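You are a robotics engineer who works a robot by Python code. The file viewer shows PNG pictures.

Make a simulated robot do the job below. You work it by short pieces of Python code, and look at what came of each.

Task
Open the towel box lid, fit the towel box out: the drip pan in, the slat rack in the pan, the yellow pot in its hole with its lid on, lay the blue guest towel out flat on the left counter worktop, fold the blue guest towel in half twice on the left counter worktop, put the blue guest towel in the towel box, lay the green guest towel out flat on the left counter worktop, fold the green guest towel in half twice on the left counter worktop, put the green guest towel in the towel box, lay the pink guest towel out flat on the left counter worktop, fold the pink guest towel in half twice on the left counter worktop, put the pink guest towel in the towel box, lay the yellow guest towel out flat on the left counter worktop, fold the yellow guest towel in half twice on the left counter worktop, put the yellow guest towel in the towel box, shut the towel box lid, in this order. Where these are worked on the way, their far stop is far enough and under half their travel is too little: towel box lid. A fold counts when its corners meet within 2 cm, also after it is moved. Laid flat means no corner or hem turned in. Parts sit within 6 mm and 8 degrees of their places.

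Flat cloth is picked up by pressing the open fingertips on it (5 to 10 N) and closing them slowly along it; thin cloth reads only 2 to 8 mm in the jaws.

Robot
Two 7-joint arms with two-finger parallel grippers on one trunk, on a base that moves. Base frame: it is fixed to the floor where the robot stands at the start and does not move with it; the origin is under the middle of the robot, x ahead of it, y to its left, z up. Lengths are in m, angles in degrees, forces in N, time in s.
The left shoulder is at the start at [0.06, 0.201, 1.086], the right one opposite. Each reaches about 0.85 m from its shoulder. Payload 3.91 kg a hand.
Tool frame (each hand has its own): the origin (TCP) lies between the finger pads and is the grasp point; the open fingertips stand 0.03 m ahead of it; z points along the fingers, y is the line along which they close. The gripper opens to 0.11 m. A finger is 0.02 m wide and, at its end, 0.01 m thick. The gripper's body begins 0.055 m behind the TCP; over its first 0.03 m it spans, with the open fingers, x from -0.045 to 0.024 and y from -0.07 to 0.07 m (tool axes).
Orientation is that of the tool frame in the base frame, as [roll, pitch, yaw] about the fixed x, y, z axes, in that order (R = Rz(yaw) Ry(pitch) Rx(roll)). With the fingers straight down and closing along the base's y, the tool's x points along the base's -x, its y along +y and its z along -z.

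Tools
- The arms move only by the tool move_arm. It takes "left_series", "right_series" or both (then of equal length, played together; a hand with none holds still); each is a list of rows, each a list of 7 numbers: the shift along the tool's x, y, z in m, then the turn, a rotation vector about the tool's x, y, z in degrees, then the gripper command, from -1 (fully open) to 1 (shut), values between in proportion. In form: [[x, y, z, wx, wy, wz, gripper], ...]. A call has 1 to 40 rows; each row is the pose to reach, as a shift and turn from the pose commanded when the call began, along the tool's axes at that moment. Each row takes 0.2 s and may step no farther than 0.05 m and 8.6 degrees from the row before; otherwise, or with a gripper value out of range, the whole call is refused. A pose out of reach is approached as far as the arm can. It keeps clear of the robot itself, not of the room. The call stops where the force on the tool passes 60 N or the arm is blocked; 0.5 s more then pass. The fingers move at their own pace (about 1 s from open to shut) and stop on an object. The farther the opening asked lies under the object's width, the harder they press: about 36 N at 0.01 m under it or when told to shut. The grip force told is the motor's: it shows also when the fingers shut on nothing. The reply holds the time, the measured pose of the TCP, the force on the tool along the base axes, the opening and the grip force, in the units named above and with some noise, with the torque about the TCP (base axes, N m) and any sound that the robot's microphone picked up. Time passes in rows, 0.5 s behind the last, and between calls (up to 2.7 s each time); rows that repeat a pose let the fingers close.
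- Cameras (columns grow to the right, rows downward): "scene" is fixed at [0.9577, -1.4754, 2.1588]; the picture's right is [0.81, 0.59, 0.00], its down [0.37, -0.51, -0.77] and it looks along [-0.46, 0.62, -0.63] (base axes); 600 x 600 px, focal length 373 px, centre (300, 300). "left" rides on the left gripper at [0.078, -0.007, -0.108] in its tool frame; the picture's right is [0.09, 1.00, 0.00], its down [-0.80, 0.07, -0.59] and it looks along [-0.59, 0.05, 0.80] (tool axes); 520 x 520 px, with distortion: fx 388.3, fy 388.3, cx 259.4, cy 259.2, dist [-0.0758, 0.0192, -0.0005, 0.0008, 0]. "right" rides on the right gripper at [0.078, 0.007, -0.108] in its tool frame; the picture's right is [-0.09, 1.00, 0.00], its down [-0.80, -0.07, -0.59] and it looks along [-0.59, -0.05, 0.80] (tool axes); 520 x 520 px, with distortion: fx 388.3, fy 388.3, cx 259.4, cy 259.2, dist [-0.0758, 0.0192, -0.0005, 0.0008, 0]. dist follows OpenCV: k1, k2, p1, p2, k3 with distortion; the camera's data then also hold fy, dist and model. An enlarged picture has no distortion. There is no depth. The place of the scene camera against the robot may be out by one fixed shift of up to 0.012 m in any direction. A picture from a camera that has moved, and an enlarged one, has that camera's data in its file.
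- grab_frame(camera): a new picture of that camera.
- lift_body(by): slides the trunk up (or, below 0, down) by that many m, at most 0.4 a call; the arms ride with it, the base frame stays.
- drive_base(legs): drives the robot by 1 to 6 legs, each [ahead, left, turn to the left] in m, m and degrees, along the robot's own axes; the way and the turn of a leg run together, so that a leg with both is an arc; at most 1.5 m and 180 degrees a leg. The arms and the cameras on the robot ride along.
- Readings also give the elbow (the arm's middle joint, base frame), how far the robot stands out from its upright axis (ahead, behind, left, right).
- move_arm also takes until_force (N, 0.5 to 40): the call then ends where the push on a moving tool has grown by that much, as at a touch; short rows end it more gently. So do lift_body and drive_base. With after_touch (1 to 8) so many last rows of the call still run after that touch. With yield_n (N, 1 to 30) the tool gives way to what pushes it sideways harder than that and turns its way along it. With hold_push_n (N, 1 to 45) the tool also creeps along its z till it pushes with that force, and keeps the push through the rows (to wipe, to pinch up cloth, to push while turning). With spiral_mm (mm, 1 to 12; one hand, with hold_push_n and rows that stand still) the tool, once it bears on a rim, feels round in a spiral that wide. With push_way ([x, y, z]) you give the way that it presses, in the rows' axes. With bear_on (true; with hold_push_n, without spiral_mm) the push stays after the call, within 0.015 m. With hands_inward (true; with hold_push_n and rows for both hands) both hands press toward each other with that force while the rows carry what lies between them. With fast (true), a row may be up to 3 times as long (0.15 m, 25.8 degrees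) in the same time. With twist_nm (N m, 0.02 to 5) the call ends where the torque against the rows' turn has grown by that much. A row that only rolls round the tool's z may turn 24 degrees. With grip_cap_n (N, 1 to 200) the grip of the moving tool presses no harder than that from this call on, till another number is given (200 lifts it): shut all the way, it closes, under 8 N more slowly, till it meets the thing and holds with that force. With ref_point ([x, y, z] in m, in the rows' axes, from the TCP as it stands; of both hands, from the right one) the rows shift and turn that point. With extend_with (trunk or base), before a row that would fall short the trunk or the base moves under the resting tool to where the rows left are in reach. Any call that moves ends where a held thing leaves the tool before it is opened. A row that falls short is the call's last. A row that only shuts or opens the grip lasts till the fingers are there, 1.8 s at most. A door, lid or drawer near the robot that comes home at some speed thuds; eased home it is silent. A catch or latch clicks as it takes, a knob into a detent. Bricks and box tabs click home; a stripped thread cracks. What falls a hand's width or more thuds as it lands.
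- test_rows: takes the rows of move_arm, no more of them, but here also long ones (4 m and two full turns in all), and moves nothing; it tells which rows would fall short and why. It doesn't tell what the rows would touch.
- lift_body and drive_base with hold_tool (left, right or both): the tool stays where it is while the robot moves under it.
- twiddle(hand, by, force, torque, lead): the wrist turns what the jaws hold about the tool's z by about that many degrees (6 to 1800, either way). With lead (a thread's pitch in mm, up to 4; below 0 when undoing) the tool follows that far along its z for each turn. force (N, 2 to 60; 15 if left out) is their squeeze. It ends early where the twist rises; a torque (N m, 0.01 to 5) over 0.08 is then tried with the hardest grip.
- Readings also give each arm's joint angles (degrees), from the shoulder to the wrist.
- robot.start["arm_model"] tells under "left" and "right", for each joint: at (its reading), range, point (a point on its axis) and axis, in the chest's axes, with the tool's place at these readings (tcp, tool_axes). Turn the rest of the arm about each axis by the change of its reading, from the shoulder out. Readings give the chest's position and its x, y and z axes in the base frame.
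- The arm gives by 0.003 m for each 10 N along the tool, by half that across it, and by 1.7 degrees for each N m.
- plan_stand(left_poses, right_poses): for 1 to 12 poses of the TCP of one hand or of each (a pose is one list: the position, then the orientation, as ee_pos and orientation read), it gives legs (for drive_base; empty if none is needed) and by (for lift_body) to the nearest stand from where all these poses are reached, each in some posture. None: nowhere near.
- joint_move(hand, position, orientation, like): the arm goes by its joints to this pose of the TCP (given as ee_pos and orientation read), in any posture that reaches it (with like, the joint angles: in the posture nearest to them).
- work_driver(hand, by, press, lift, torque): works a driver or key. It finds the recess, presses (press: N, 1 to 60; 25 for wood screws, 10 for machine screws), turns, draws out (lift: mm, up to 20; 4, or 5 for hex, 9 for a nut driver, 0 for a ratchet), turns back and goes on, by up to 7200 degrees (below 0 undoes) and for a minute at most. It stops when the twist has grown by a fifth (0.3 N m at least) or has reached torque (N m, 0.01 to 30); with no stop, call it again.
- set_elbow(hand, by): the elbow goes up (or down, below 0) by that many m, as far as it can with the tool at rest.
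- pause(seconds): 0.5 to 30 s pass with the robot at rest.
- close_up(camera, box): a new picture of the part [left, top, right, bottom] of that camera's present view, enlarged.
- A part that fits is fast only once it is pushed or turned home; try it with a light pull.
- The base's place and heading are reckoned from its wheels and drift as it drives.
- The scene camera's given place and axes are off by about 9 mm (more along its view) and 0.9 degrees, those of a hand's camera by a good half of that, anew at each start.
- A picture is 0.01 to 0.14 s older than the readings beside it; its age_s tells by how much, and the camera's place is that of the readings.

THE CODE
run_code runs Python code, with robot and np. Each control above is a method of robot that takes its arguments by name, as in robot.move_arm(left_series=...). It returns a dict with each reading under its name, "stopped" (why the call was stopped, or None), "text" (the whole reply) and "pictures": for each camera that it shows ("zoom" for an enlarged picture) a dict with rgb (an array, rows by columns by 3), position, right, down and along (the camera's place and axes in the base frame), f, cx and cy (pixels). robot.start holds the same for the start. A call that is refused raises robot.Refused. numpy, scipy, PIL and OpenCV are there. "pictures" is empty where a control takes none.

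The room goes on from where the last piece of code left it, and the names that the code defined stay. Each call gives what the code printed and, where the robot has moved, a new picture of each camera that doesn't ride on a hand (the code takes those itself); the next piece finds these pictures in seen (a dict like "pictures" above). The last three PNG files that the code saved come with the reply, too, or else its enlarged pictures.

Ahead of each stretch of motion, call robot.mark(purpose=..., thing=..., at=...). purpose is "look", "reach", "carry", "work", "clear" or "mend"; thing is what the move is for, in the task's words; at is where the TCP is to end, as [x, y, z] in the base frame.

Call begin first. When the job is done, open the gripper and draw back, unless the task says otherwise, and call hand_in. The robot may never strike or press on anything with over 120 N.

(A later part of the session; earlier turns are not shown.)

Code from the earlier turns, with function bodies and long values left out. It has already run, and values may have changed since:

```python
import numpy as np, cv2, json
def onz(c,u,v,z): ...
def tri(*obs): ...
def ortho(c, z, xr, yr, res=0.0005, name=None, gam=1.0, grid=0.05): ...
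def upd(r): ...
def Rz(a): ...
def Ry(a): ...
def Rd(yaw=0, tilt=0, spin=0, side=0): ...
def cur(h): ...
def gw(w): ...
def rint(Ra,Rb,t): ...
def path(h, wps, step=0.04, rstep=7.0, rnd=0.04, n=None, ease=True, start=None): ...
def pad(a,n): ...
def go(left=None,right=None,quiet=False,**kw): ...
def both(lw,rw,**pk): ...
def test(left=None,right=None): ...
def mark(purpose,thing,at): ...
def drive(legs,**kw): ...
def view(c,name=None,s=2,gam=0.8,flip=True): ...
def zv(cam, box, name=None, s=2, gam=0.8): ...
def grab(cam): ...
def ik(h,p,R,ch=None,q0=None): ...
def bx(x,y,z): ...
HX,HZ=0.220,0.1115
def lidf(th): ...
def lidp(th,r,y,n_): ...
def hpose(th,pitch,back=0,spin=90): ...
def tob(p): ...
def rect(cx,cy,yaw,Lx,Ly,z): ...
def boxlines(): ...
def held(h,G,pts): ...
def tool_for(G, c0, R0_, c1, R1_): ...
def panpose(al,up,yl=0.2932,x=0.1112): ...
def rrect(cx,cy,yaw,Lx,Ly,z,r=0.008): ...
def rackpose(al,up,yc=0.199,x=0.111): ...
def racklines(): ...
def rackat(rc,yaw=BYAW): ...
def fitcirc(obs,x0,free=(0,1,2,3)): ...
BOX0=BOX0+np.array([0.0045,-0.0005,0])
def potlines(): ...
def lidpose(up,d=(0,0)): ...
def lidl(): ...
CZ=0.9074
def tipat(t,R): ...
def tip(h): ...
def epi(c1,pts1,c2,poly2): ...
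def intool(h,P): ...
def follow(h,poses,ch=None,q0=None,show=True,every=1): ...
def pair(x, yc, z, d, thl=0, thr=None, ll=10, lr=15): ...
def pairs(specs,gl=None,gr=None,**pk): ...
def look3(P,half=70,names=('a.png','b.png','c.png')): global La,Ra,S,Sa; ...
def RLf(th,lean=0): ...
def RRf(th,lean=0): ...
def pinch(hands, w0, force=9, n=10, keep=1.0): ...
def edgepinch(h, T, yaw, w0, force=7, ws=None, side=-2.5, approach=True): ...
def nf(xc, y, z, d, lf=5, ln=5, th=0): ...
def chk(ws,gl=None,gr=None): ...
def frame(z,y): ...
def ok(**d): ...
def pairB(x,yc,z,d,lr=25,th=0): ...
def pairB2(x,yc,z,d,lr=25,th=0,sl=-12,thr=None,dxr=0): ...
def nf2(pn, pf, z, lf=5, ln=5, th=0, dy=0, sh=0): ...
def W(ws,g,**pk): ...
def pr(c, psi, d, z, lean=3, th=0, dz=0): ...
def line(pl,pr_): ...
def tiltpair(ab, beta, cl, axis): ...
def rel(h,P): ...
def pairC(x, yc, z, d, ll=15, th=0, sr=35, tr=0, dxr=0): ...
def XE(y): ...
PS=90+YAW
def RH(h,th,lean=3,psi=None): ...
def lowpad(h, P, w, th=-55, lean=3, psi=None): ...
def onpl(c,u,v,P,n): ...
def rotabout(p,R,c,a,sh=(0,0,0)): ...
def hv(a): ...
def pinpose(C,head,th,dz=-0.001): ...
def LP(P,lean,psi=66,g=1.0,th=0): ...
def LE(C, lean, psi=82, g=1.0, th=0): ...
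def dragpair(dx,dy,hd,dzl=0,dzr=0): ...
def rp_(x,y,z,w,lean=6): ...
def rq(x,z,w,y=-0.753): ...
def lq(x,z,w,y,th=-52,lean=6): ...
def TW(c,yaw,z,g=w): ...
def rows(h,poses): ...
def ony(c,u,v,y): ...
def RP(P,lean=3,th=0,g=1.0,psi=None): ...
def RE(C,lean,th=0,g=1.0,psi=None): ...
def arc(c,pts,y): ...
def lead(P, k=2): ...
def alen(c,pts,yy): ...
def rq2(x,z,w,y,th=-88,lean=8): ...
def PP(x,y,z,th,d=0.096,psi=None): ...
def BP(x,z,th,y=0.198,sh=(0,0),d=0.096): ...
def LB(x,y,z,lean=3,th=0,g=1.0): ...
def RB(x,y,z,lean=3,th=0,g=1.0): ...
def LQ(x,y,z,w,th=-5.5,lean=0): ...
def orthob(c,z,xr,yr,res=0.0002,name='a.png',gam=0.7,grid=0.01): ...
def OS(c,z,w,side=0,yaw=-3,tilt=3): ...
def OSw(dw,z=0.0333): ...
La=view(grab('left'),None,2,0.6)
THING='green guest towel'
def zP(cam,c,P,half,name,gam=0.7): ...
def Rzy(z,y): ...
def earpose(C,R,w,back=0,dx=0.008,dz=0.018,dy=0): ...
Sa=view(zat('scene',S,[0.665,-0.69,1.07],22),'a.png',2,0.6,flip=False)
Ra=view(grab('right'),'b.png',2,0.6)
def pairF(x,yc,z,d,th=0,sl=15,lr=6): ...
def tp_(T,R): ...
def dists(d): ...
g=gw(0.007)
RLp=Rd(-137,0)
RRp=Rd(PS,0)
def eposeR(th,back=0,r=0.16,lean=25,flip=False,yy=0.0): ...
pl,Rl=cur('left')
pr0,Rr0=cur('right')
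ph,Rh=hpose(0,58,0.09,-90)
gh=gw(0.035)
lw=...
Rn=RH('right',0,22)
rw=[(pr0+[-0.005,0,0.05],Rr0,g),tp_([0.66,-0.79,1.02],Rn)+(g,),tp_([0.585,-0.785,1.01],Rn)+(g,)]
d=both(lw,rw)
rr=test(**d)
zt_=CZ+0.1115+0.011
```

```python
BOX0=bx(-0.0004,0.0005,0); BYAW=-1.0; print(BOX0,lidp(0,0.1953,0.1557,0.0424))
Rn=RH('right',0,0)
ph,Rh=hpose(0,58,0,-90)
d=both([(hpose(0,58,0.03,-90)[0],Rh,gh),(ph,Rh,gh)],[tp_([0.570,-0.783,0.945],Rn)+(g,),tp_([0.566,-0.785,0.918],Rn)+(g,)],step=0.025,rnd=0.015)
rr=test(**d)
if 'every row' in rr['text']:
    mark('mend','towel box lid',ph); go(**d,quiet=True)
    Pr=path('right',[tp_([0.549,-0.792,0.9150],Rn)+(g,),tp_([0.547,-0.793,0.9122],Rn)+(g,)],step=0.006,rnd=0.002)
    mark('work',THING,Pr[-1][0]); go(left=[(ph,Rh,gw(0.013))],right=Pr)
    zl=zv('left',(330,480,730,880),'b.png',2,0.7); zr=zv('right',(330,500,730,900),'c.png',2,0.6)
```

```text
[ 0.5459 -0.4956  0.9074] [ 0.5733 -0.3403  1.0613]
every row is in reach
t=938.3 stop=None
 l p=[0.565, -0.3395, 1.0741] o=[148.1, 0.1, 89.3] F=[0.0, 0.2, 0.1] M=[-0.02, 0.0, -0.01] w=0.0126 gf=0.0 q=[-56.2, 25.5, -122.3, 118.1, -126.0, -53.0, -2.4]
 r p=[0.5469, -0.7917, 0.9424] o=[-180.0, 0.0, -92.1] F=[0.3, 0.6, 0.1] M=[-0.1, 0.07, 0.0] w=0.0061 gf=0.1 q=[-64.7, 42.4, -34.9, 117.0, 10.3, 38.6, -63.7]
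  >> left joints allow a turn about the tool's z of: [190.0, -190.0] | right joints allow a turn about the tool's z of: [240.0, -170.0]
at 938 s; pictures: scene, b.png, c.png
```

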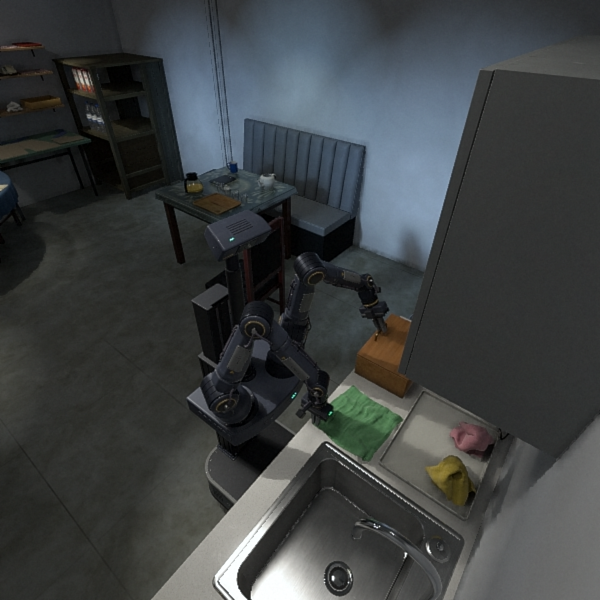

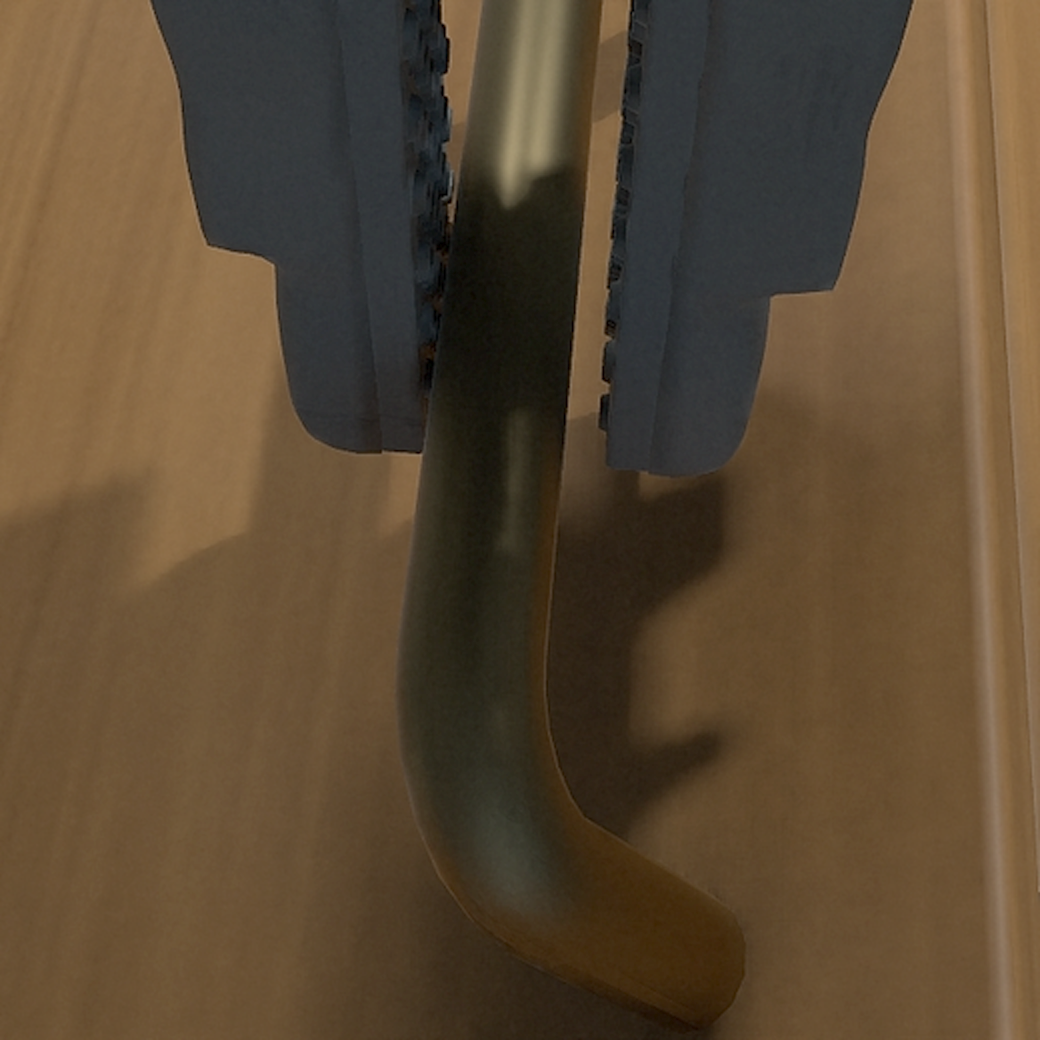

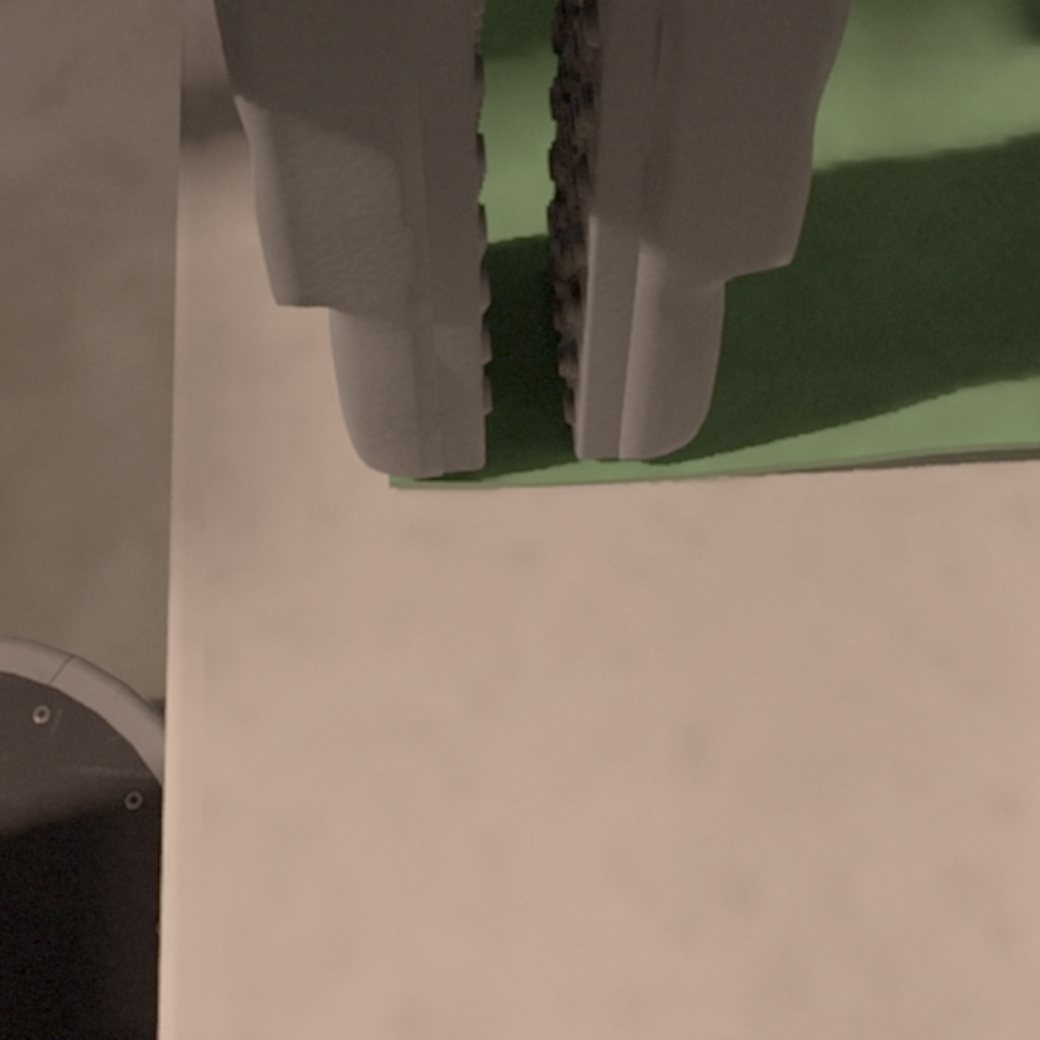

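```python
g13=gw(0.013)
ths=[0.8,2.5,5.5,9.5,14,19,24,28.5,32,34.2,35]
P=[hpose(t_,58,0,-90)+(g13,) for t_ in ths]; rr=test(left=P)
if 'every row' in rr['text']:
    mark('mend','towel box lid',P[-1][0]); r=go(left=P)
    if np.linalg.norm(r['left_contact_force'])<8:
        upd(robot.pause(seconds=2))
        pr0,Rr0=cur('right'); g30=gw(0.032)
        pe,Re=eposeR(35,0.06,0.15,12,True)
        Pr=path('right',[(pr0+[0,0,0.05],Rr0,g),(pr0+[0.04,0.06,0.14],rint(Rr0,Re,0.6),g30),(pe,Re,g30)],rstep=8)
        print([ (p_+R_@[0.078,0,-0.108]).round(2).tolist() for p_,R_,_ in Pr[::3]])
        rr=test(right=Pr)
        if 'every row' in rr['text']:
            mark('mend','towel box lid',pe); go(right=Pr); look3([0.65,-0.62,0.98],62)
```

```text
every row is in reach
t=940.7 stop=None
 l p=[0.624, -0.3408, 1.1786] o=[148.2, 0.1, 89.3] F=[-1.1, 0.6, -0.7] M=[-0.01, 0.0, -0.02] w=0.0130 gf=0.6 q=[-55.0, 32.0, -122.0, 98.3, -129.8, -69.0, 16.3]
  >> left joints allow a turn about the tool's z of: [210.0, -170.0]
[[0.54, -0.87, 1.07], [0.55, -0.88, 1.11], [0.57, -0.87, 1.11], [0.61, -0.84, 1.1], [0.66, -0.73, 1.09]]
every row is in reach
t=946.6 stop=None
 r p=[0.6338, -0.5606, 1.1174] o=[-98.4, 34.2, -15.5] F=[0.3, 0.7, -1.1] M=[0.11, -0.01, 0.04] w=0.0310 gf=0.2 q=[8.9, 71.8, 68.4, 104.9, 29.1, -8.4, -160.5]
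  >> right joints allow a turn about the tool's z of: [360.0, -140.0]
at 947 s; pictures: scene, a.png, b.png, c.png
```

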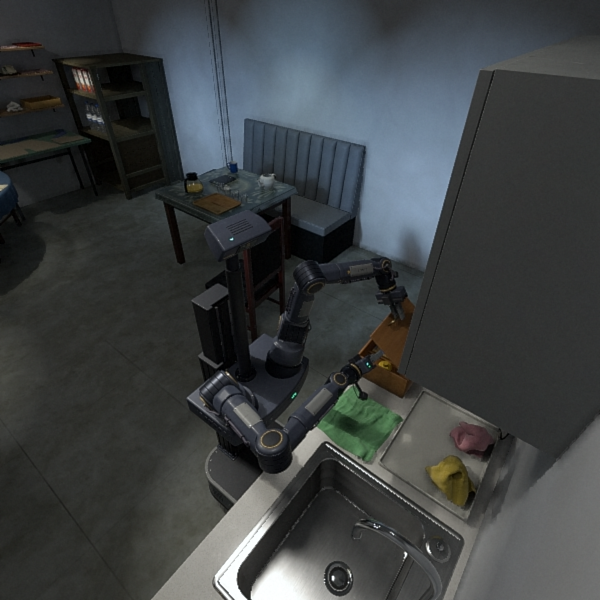

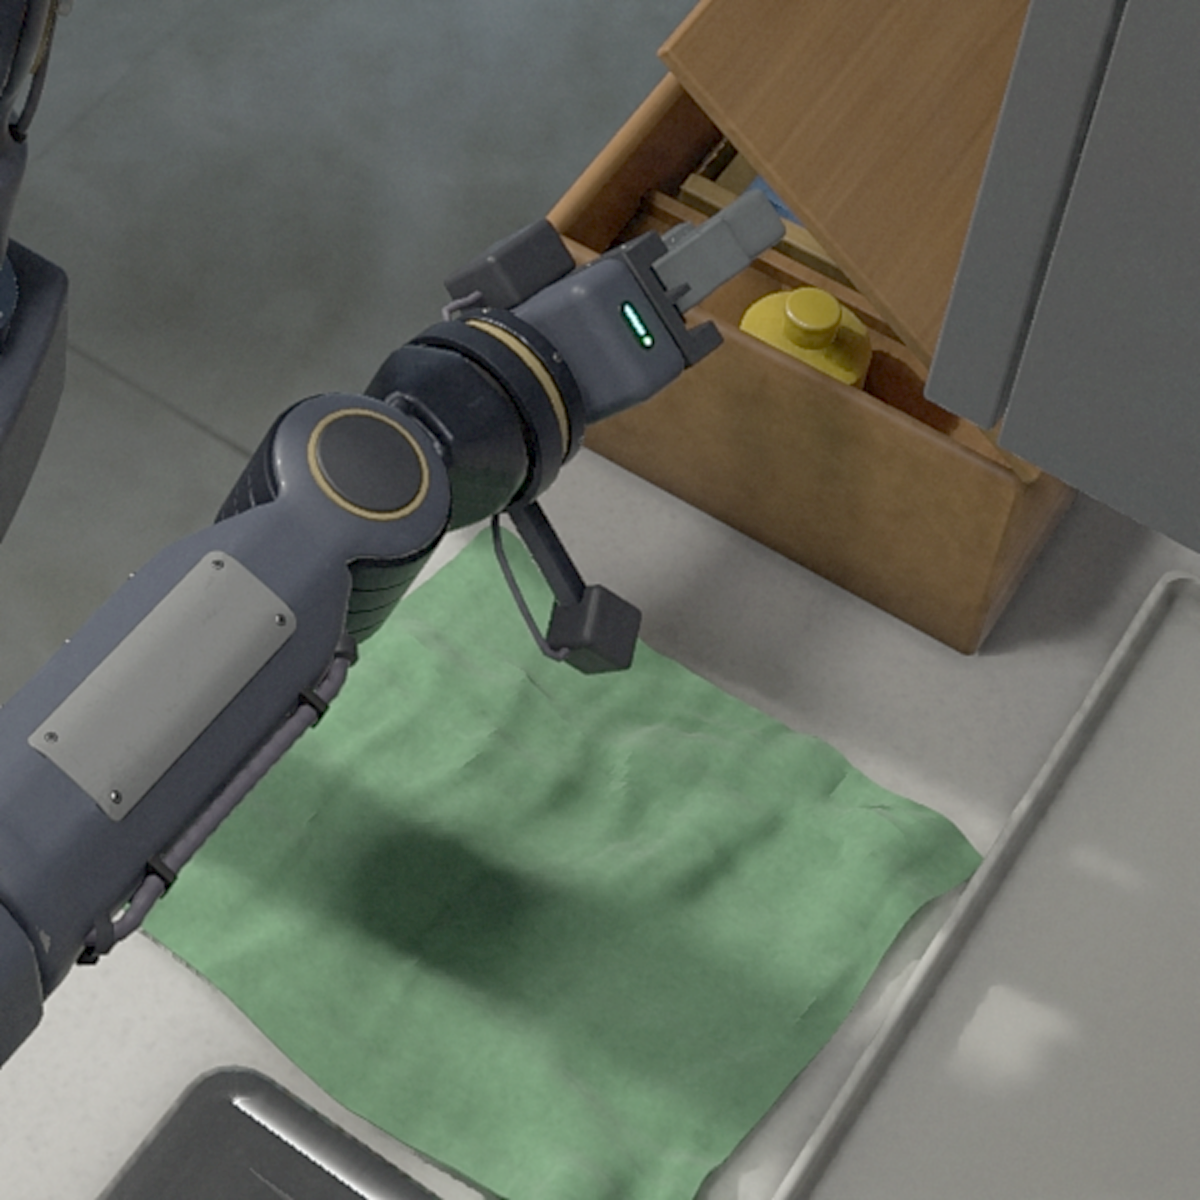

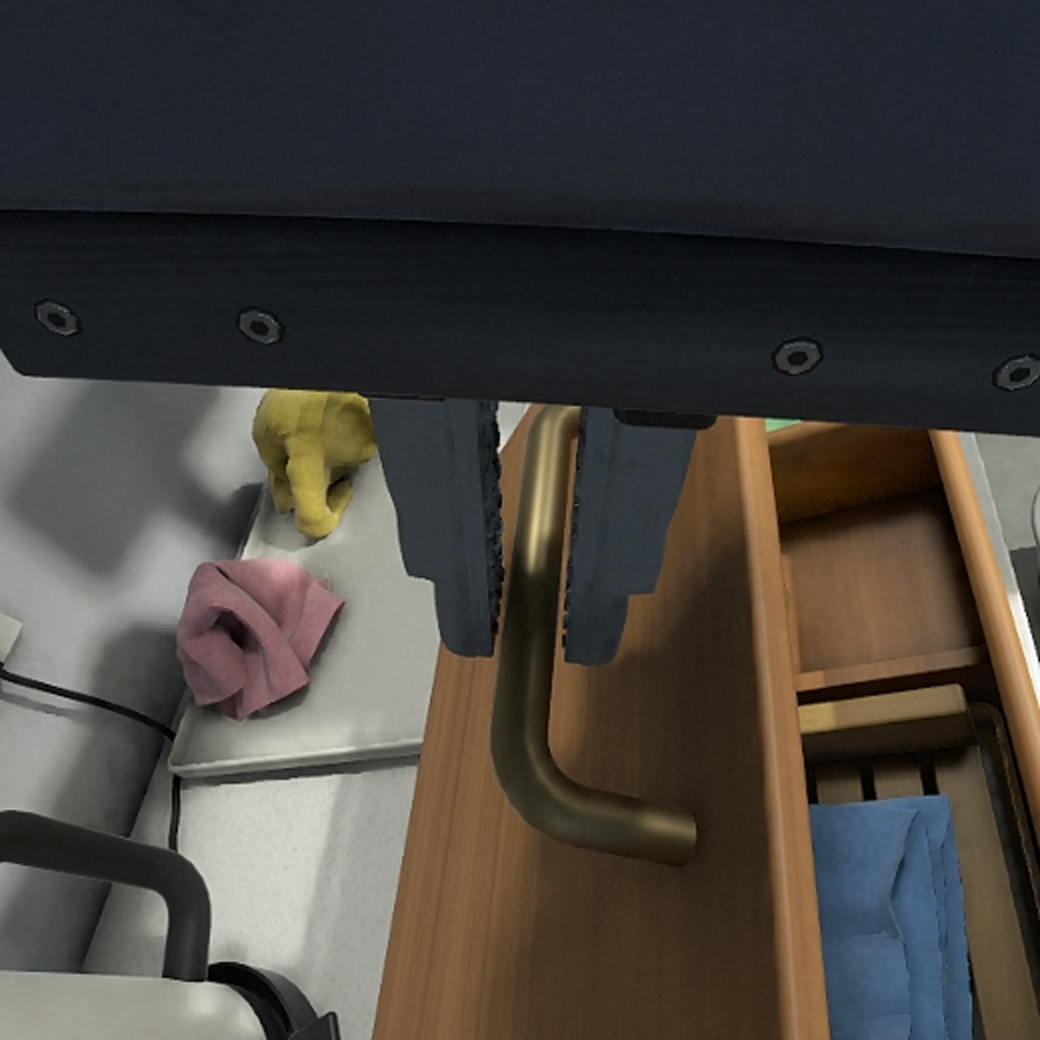

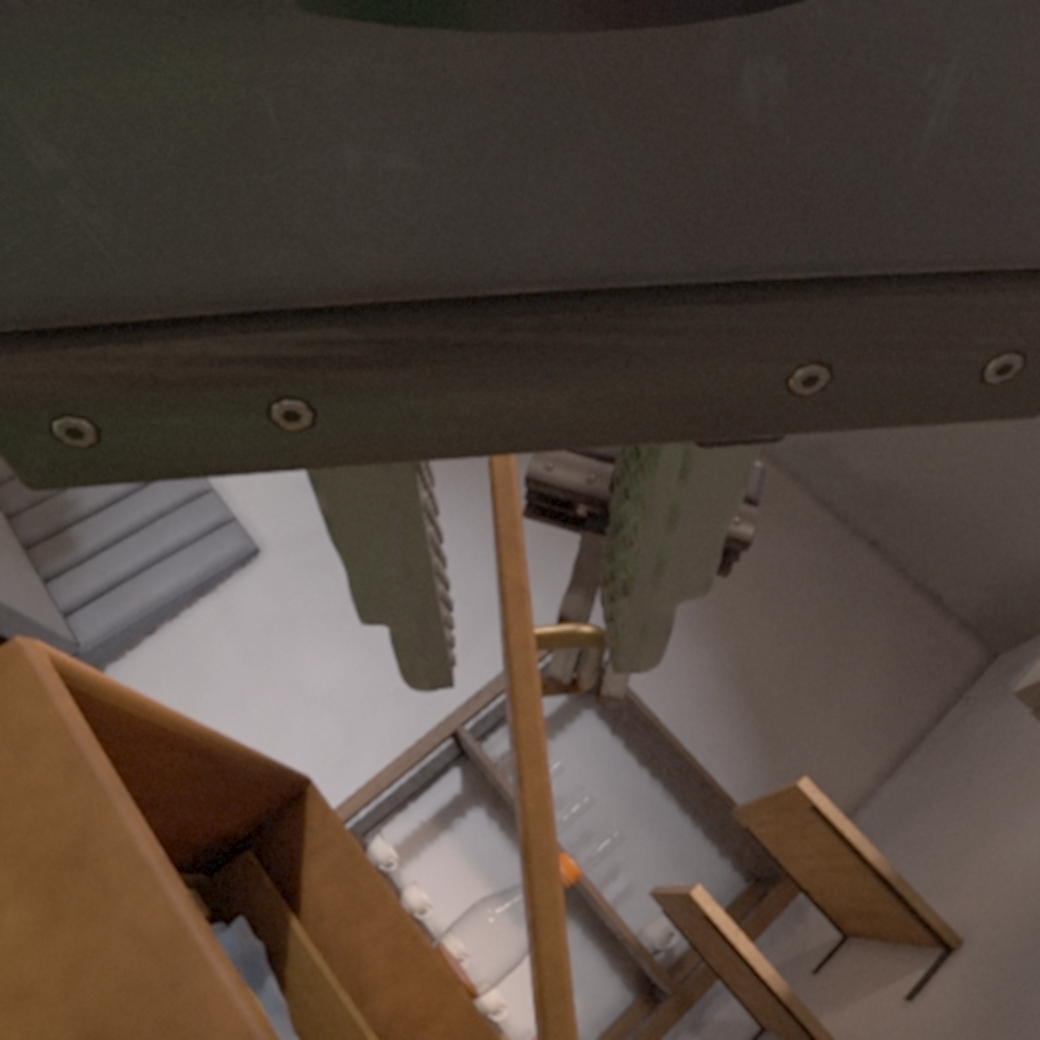

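```python
e_,n_,a_=lidf(35); H0=bx(HX,0,HZ)
for uv in ((490,457),(517,456),(513,740),(546,740),(537,1038),(577,1038)):
    q=onpl(Ra,*uv,bx(0,0.001,0),a_); print(uv,'r %.4f n %.4f'%((q-H0)@e_,(q-H0)@n_))
g14=gw(0.014)
Pin=path('right',[eposeR(35,0,0.15,12,True)+(g30,)],step=0.025)
ths=[36,38.5,42.5,48,54,60,66,72,78,83.5,88.5,92.5,95,96]
Pup=[eposeR(t_,0,0.15,12,True)+(g14,) for t_ in ths]
rr=test(right=Pin+Pup+[eposeR(101,0,0.15,12,True)+(g14,)])
```

```text
(490, 457) r 0.2212 n 0.0018
(517, 456) r 0.2209 n 0.0094
(513, 740) r 0.1428 n 0.0013
(546, 740) r 0.1421 n 0.0093
(537, 1038) r 0.0796 n 0.0008
(577, 1038) r 0.0788 n 0.0093
every row is in reach
at 947 s; pictures: scene
```

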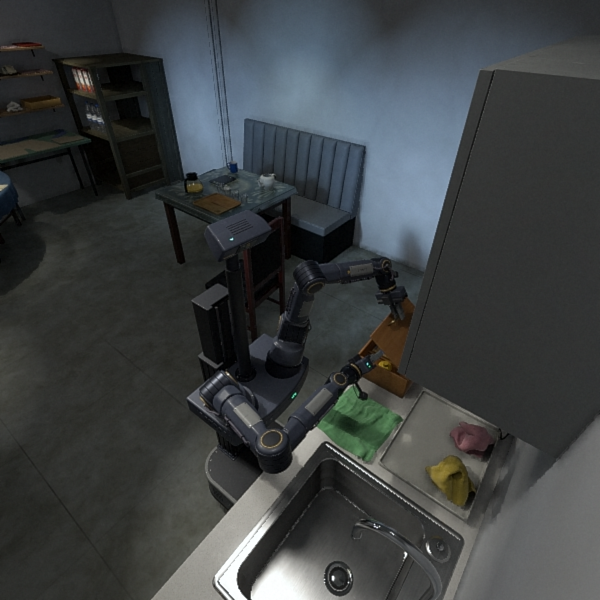

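```python
g12=gw(0.012)
e0=eposeR(35,0,0.15,12,True)
mark('mend','towel box lid',e0[0]); r=go(right=Pin+[e0+(g12,)])
if np.linalg.norm(r['right_contact_force'])<6:
    pl,Rl=cur('left'); g22=gw(0.022)
    Pl=[(pl,Rl,g22)]*2+path('left',[(pl-0.04*Rl[:,2],Rl,g22),tp_([0.53,-0.42,1.20],RH('left',-15,6))+(g22,)],start=(pl,Rl,g22),step=0.03)
    Pup=[e0+(g12,)]*5+[eposeR(t_,0,0.15,12,True)+(g12,) for t_ in ths]
    mark('mend','towel box lid',Pup[-1][0]); r=go(left=Pl,right=Pup)
    Ra=view(grab('right'),'c.png',2,0.6)
```

```text
t=948.4 stop=None
 r p=[0.6447, -0.502, 1.1101] o=[-98.1, 34.0, -15.3] F=[0.3, 0.9, -1.1] M=[0.1, -0.01, 0.04] w=0.0119 gf=0.1 q=[-0.9, 75.8, 64.7, 95.2, 19.7, -8.5, -151.4]
  >> right joints allow a turn about the tool's z of: [360.0, -170.0]
t=953.6 stop=None
 l p=[0.5221, -0.4165, 1.2285] o=[164.9, 5.6, 86.2] F=[0.1, 0.0, 0.5] M=[0.02, 0.02, 0.01] w=0.0220 gf=0.1 q=[-67.3, 42.0, -142.5, 97.9, -143.5, -96.8, 18.2]
 r p=[0.7871, -0.5045, 1.1686] o=[153.0, 76.7, -117.4] F=[0.5, 0.9, -1.4] M=[0.09, 0.01, 0.03] w=0.0122 gf=0.6 q=[-22.6, 68.4, 25.6, 45.5, 39.3, 47.0, -81.3]
  >> left joints allow a turn about the tool's z of: [210.0, -170.0] | right joints allow a turn about the tool's z of: [260.0, -100.0]
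at 954 s; pictures: scene, c.png
```

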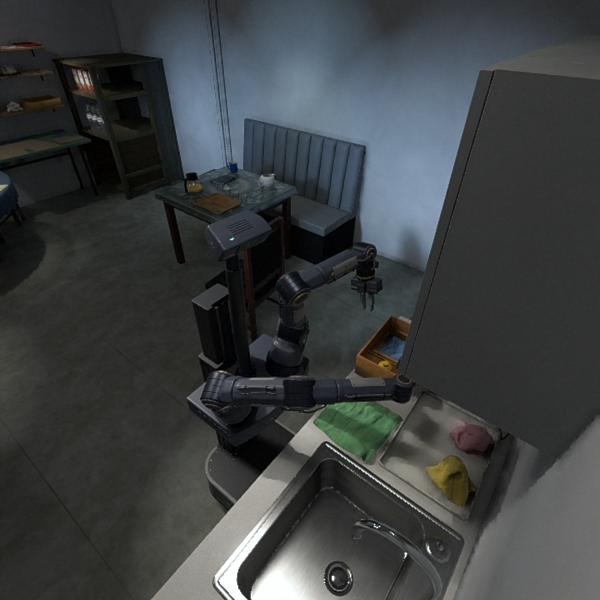

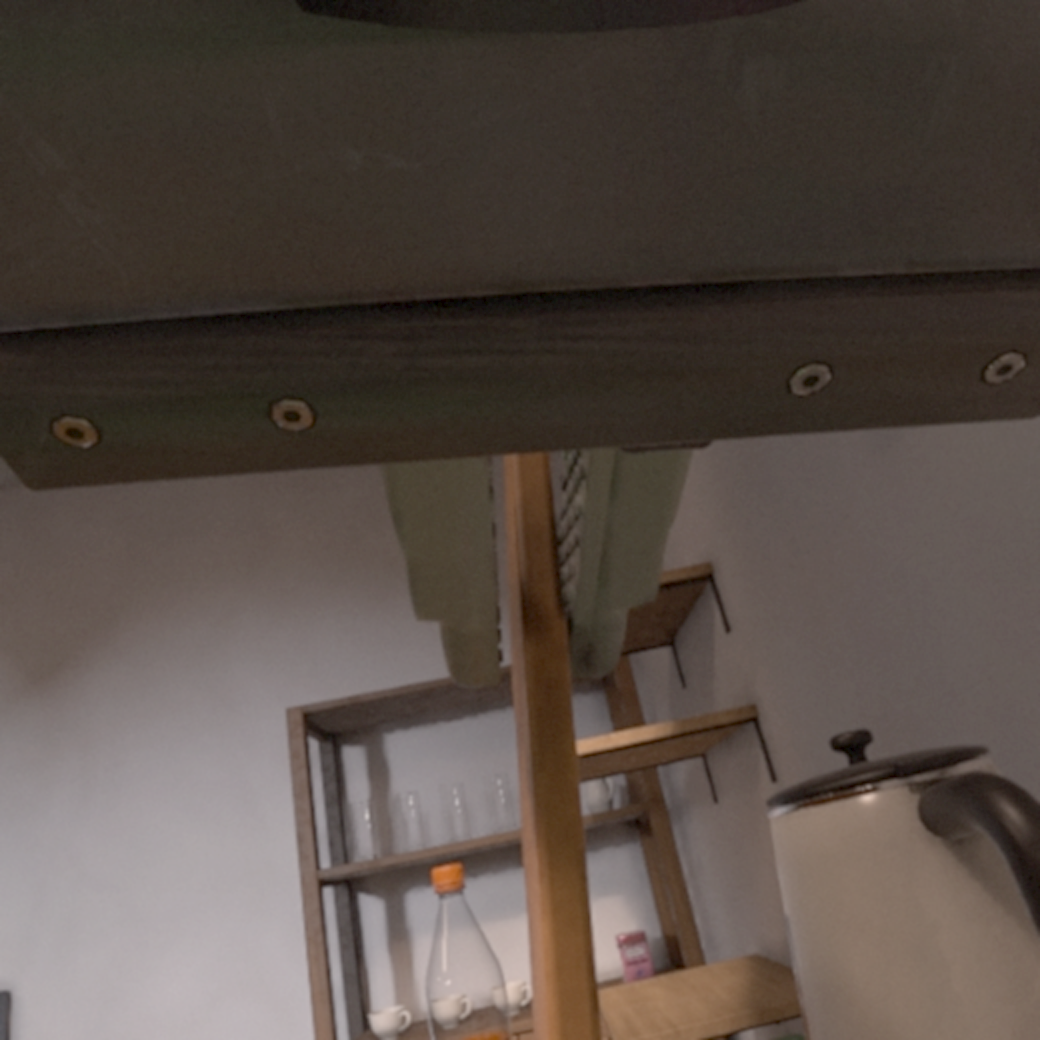

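```python
P=[eposeR(t_,0,0.15,12,True)+(g_,) for t_,g_ in ((97.5,g12),(99,gw(0.016)),(100,gw(0.022)),(100,gw(0.022)),(100,gw(0.022)))]
mark('mend','towel box lid',P[-1][0]); go(right=P)
Ra=view(grab('right'),'c.png',2,0.6)
La=view(grab('left'),'b.png',2,0.8)
```

```text
t=954.8 stop=None
 r p=[0.7967, -0.5052, 1.167] o=[139.6, 74.5, -130.4] F=[-0.1, 0.6, -0.9] M=[0.06, 0.01, 0.0] w=0.0220 gf=0.1 q=[-23.2, 70.6, 24.4, 40.6, 39.0, 50.5, -76.1]
  >> right joints allow a turn about the tool's z of: [250.0, -110.0]
at 955 s; pictures: scene, c.png, b.png
```

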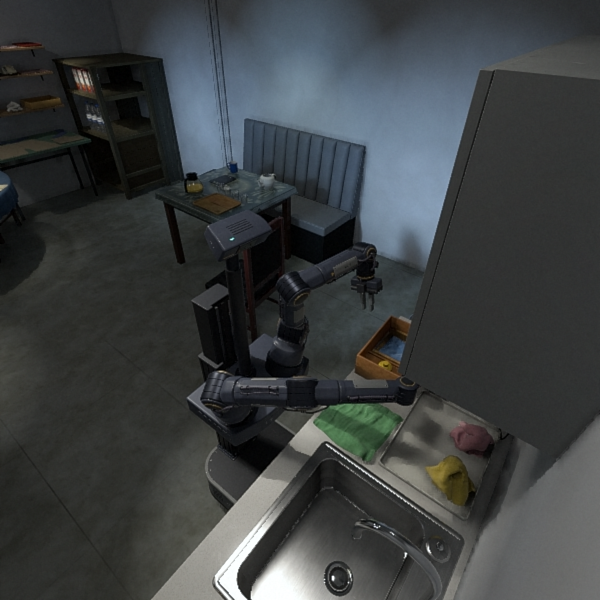

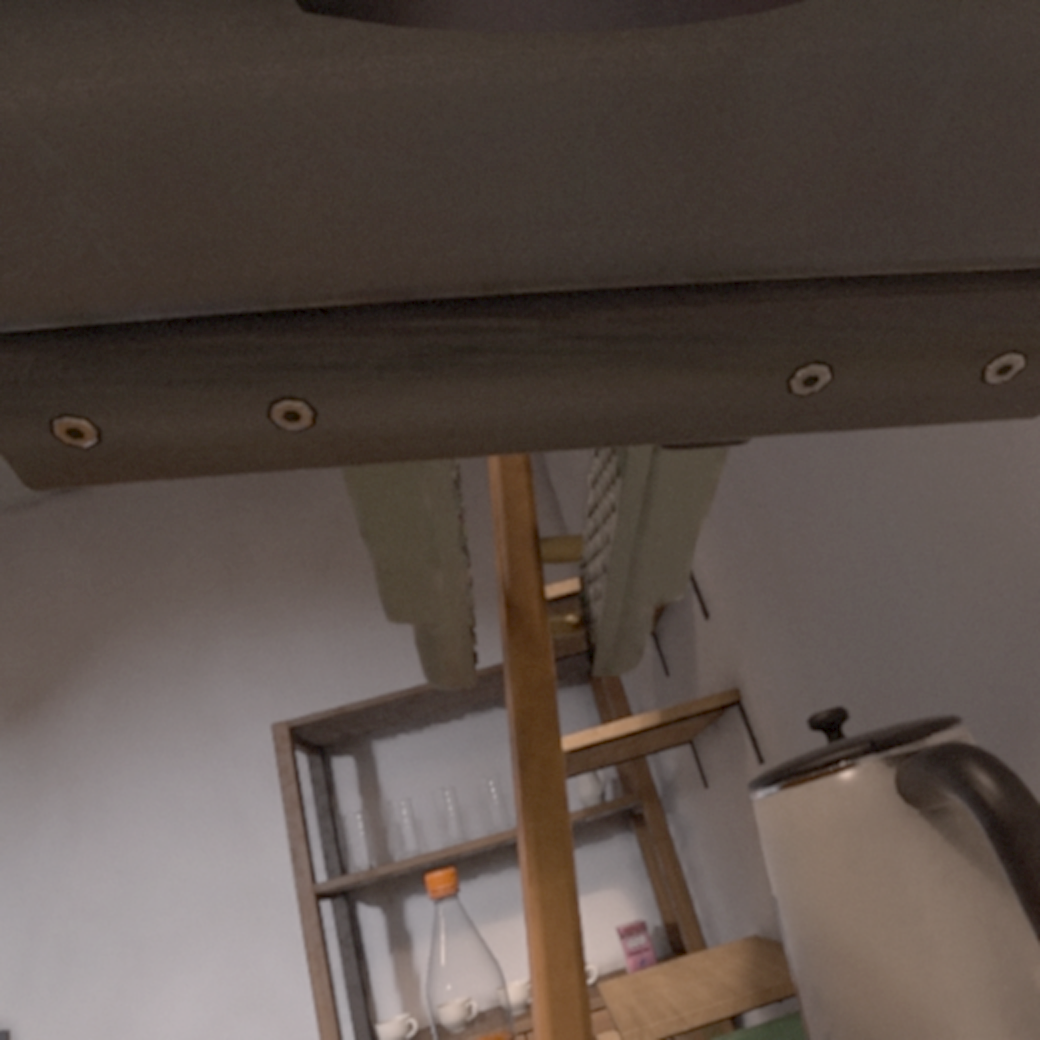

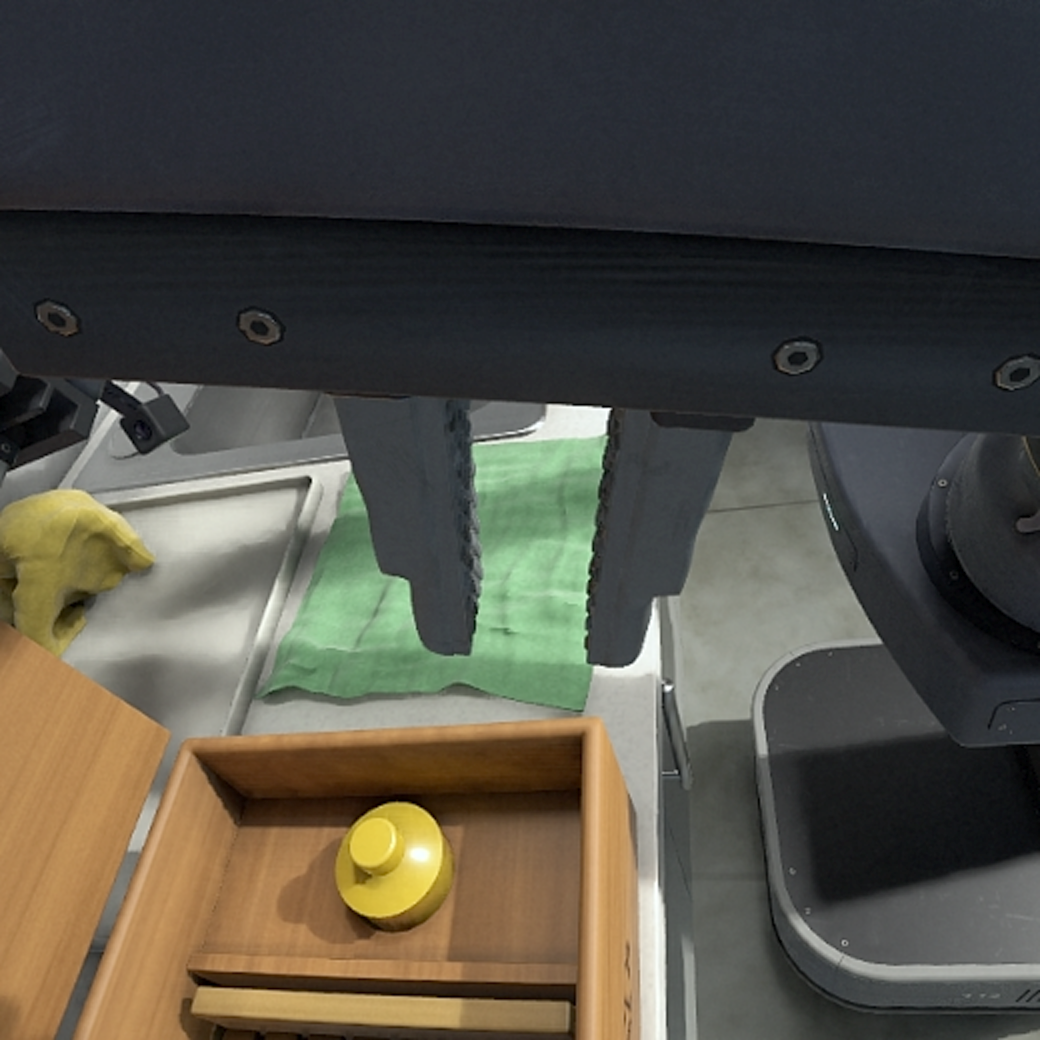

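```python
zl=zv('left',(300,770,500,970),'b.png',2,0.8)
def grid3(xr,yr,zr,s=0.012):
    ax=[np.linspace(a,b,max(2,int(np.ceil((b-a)/s))+1)) for a,b in (xr,yr,zr)]
    return np.stack(np.meshgrid(*ax,indexing='ij'),-1).reshape(-1,3)
cyl=np.array([[0.046*np.cos(a),0.046*np.sin(a),z] for a in np.arange(0,6.28,0.4) for z in np.arange(-0.095,-0.26,-0.02)])
def handpts(h,g):
    s=-1 if h=='left' else 1; w=(1-g)/2*0.11
    cam=grid3((-0.017,0.017),(-0.017,0.017),(-0.027,0.003),0.017)@Ry(-36).T+np.array([0.078,s*0.007,-0.108])
    body=np.vstack([grid3((-0.024,0.024),(-0.07,0.07),(-0.095,-0.055)),grid3((-0.045,-0.024),(-0.02,0.02),(-0.095,-0.055)),cyl,cam])
    fing=np.vstack([grid3((-0.01,0.01),(sg*w/2,sg*(w/2+0.01)) if sg>0 else (-(w/2+0.01),-w/2),(0.008,0.03),0.01) for sg in (1,-1)]+[grid3((-0.012,0.012),(w/2,w/2+0.016) if sg>0 else (-(w/2+0.016),-w/2),(-0.055,0.008),0.012) for sg in (1,-1)])
    return body,fing
def sdbox(Q,lo,hi):
    q=np.maximum(np.array(lo)-Q,Q-np.array(hi)); return np.linalg.norm(np.maximum(q,0),axis=1)+np.minimum(q.max(1),0)
LIDTH=100
def obst(Pw):
    Q=(Pw-BOX0)@Rz(BYAW); o={}
    o['box']=np.min([sdbox(Q,lo,hi) for lo,hi in (((0,0,0),(0.009,0.31,0.11)),((0.211,0,0),(0.22,0.31,0.11)),((0,0,0),(0.22,0.009,0.11)),((0,0.301,0),(0.22,0.31,0.11)),((0,0,0),(0.22,0.117,0.062)),((0.085,0.02,0),(0.135,0.07,0.10)),((0,0.279,0),(0.22,0.31,0.062)),((0,0,0),(0.22,0.31,0.033)))],0).min()
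    e,n,a=lidf(LIDTH); L=(Pw-bx(HX,0,HZ))@np.stack([e,a,n],1)
    o['lid']=min(sdbox(L,(0.005,0,0),(0.222,0.31,0.01)).min(),sdbox(L,(0.19,0.105,0),(0.2,0.205,0.047)).min())
    C=Pw-np.array([0,0,CZ]); C=np.c_[Pw[:,0]-XE(Pw[:,1]),C[:,1:]]
    o['counter']=min(sdbox(C,(0,-0.83,-0.04),(1,1,0)).min(),sdbox(C,(0,-2,-0.04),(0.08,-0.8,0)).min(),sdbox(C,(0.025,-2,-1),(1,1,-0.2)).min(),sdbox(C,(-0.008,-0.63,-0.075),(0.03,-0.45,-0.063)).min(),sdbox(C,(0.022,-2,-0.2),(0.06,1,-0.04)).min())
    o['tray']=sdbox(C,(0.285,-0.80,0),(0.295,-0.44,0.022)).min()
    o['cab']=sdbox(Pw,(0.81,-0.90,1.46),(1.3,1,2.3)).min()
    return o
def clear(d,show=True):
    out={}
    for h,P in d.items():
        if not P: continue
        for i,(p,R,g) in enumerate(P):
            for nm,pts_ in zip(('body','fingers'),handpts(h,g)):
                for k,v in obst(pts_@R.T+p).items():
                    key=(h[0],nm,k)
                    if key not in out or v<out[key][0]: out[key]=(v,i)
    if d.get('left') and d.get('right'):
        from scipy.spatial import cKDTree
        n=max(len(d['left']),len(d['right']))
        for i,(a,b) in enumerate(zip(pad(d['left'],n),pad(d['right'],n))):
            A=np.vstack(handpts('left',a[2]))@a[1].T+a[0]; B=np.vstack(handpts('right',b[2]))@b[1].T+b[0]
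            v=cKDTree(A).query(B)[0].min(); key=('lr','hand','hand')
            if key not in out or v<out[key][0]: out[key]=(v,i)
    low={k:(round(v*1000),i) for k,(v,i) in out.items() if v<0.025}
    if show: print('clearance mm:',', '.join('%s %s-%s %d (row %d)'%(k+v) for k,v in low.items()) or 'all over 25')
    return min([v for k,(v,i) in out.items() if k[1]!='fingers' or k[2] in('lid','box','cab')])
def ok(d,m=0.004):
    c=clear(d); rr=test(**d); return c>m and 'every row' in rr['text']
g22=gw(0.022)
pe,Re=eposeR(100,0.06,0.15,12,True)
hov=pr([0.70,-0.70],PS,0.20,1.06,(8,10),0)
d={'right':path('right',[(pe,Re,g22),hov[1]+(1.0,)],rnd=0.02)}
print(ok({'right':d['right'][2:]})); clear(d)
```

```text
clearance mm: all over 25
every row is in reach
True
clearance mm: r fingers-lid 5 (row 0)
at 955 s; pictures: scene, b.png
```

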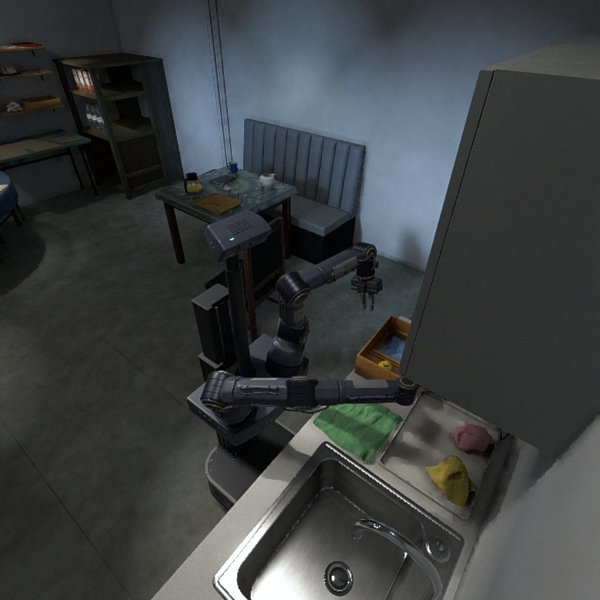

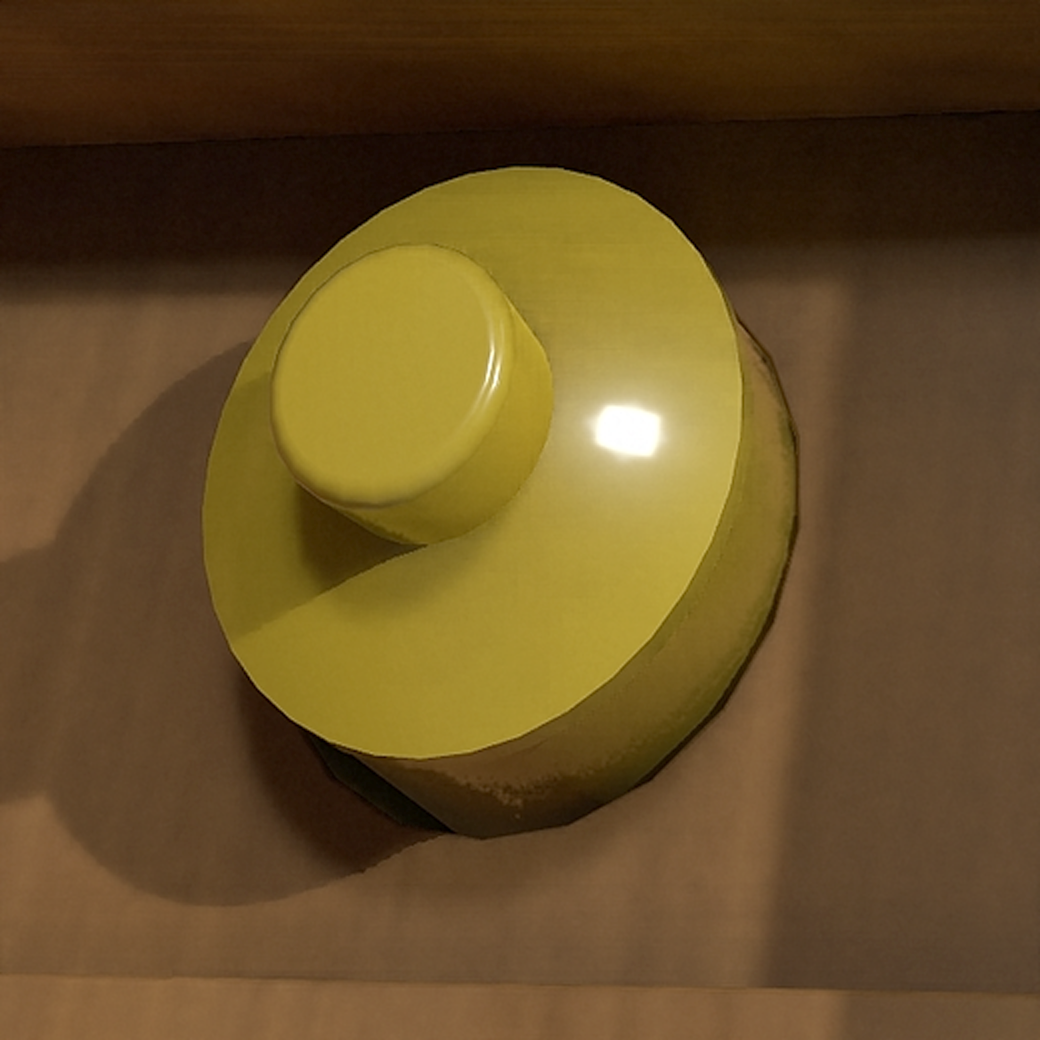

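```python
hov=pr([0.725,-0.695],PS,0.19,1.06,(5,8),0)
pl,Rl=cur('left')
d=both([tp_([0.60,-0.52,1.17],rint(Rl,hov[0][1],0.5))+(1.0,),hov[0]+(1.0,)],[(pe,Re,g22),tp_([0.77,-0.70,1.13],rint(Re,hov[1][1],0.5))+(g22,),hov[1]+(1.0,)],rnd=0.03)
d['left']=[(pl,Rl,g22)]*4+d['left']
if ok(d):
    mark('reach',THING,hov[1][0]); go(**d)
    drive([[-0.15,0,0]])
    look3([0.65,-0.70,0.92],55); ortho(La,CZ+0.002,(0.48,0.83),(-0.86,-0.52),0.0004,'b.png',0.8,0.02); ortho(Ra,CZ+0.002,(0.48,0.83),(-0.86,-0.52),0.0004,'c.png',0.6,0.02)
```

```text
clearance mm: r fingers-lid 5 (row 0)
every row is in reach
t=959.4 stop=None
 l p=[0.7291, -0.5971, 1.0899] o=[179.8, 5.1, 87.7] F=[0.0, 0.1, 0.4] M=[-0.01, -0.01, 0.01] w=0.0000 gf=28.2 q=[-49.9, 68.4, -101.9, 81.8, -122.1, -94.6, 51.2]
 r p=[0.7209, -0.793, 1.0898] o=[179.9, 8.0, -92.4] F=[0.5, 0.7, -0.1] M=[-0.1, 0.09, 0.0] w=0.0000 gf=28.3 q=[-30.1, 39.8, -4.2, 73.7, -8.5, 72.1, -60.0]
  >> left joints allow a turn about the tool's z of: [250.0, -120.0] | right joints allow a turn about the tool's z of: [230.0, -130.0]
t=961.1 stop=None
 l p=[0.5785, -0.5923, 1.0903] o=[179.8, 5.1, 87.6] F=[-0.3, 0.1, 0.8] M=[0.01, -0.04, 0.01] w=0.0000 gf=27.6 q=[-50.0, 68.3, -101.9, 81.9, -122.2, -94.6, 51.2]
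 r p=[0.5706, -0.7884, 1.0901] o=[-180.0, 8.0, -92.5] F=[0.4, 0.6, -0.7] M=[-0.09, 0.08, -0.01] w=0.0000 gf=27.8 q=[-30.1, 39.8, -4.2, 73.8, -8.5, 72.1, -60.0]
[0.0595, -0.7674, -2.2] [0.56, 0.29, 0.31, 0.3] [0.0656, -0.7684, 1.0868]
at 961 s; pictures: scene, a.png, b.png, c.png
```

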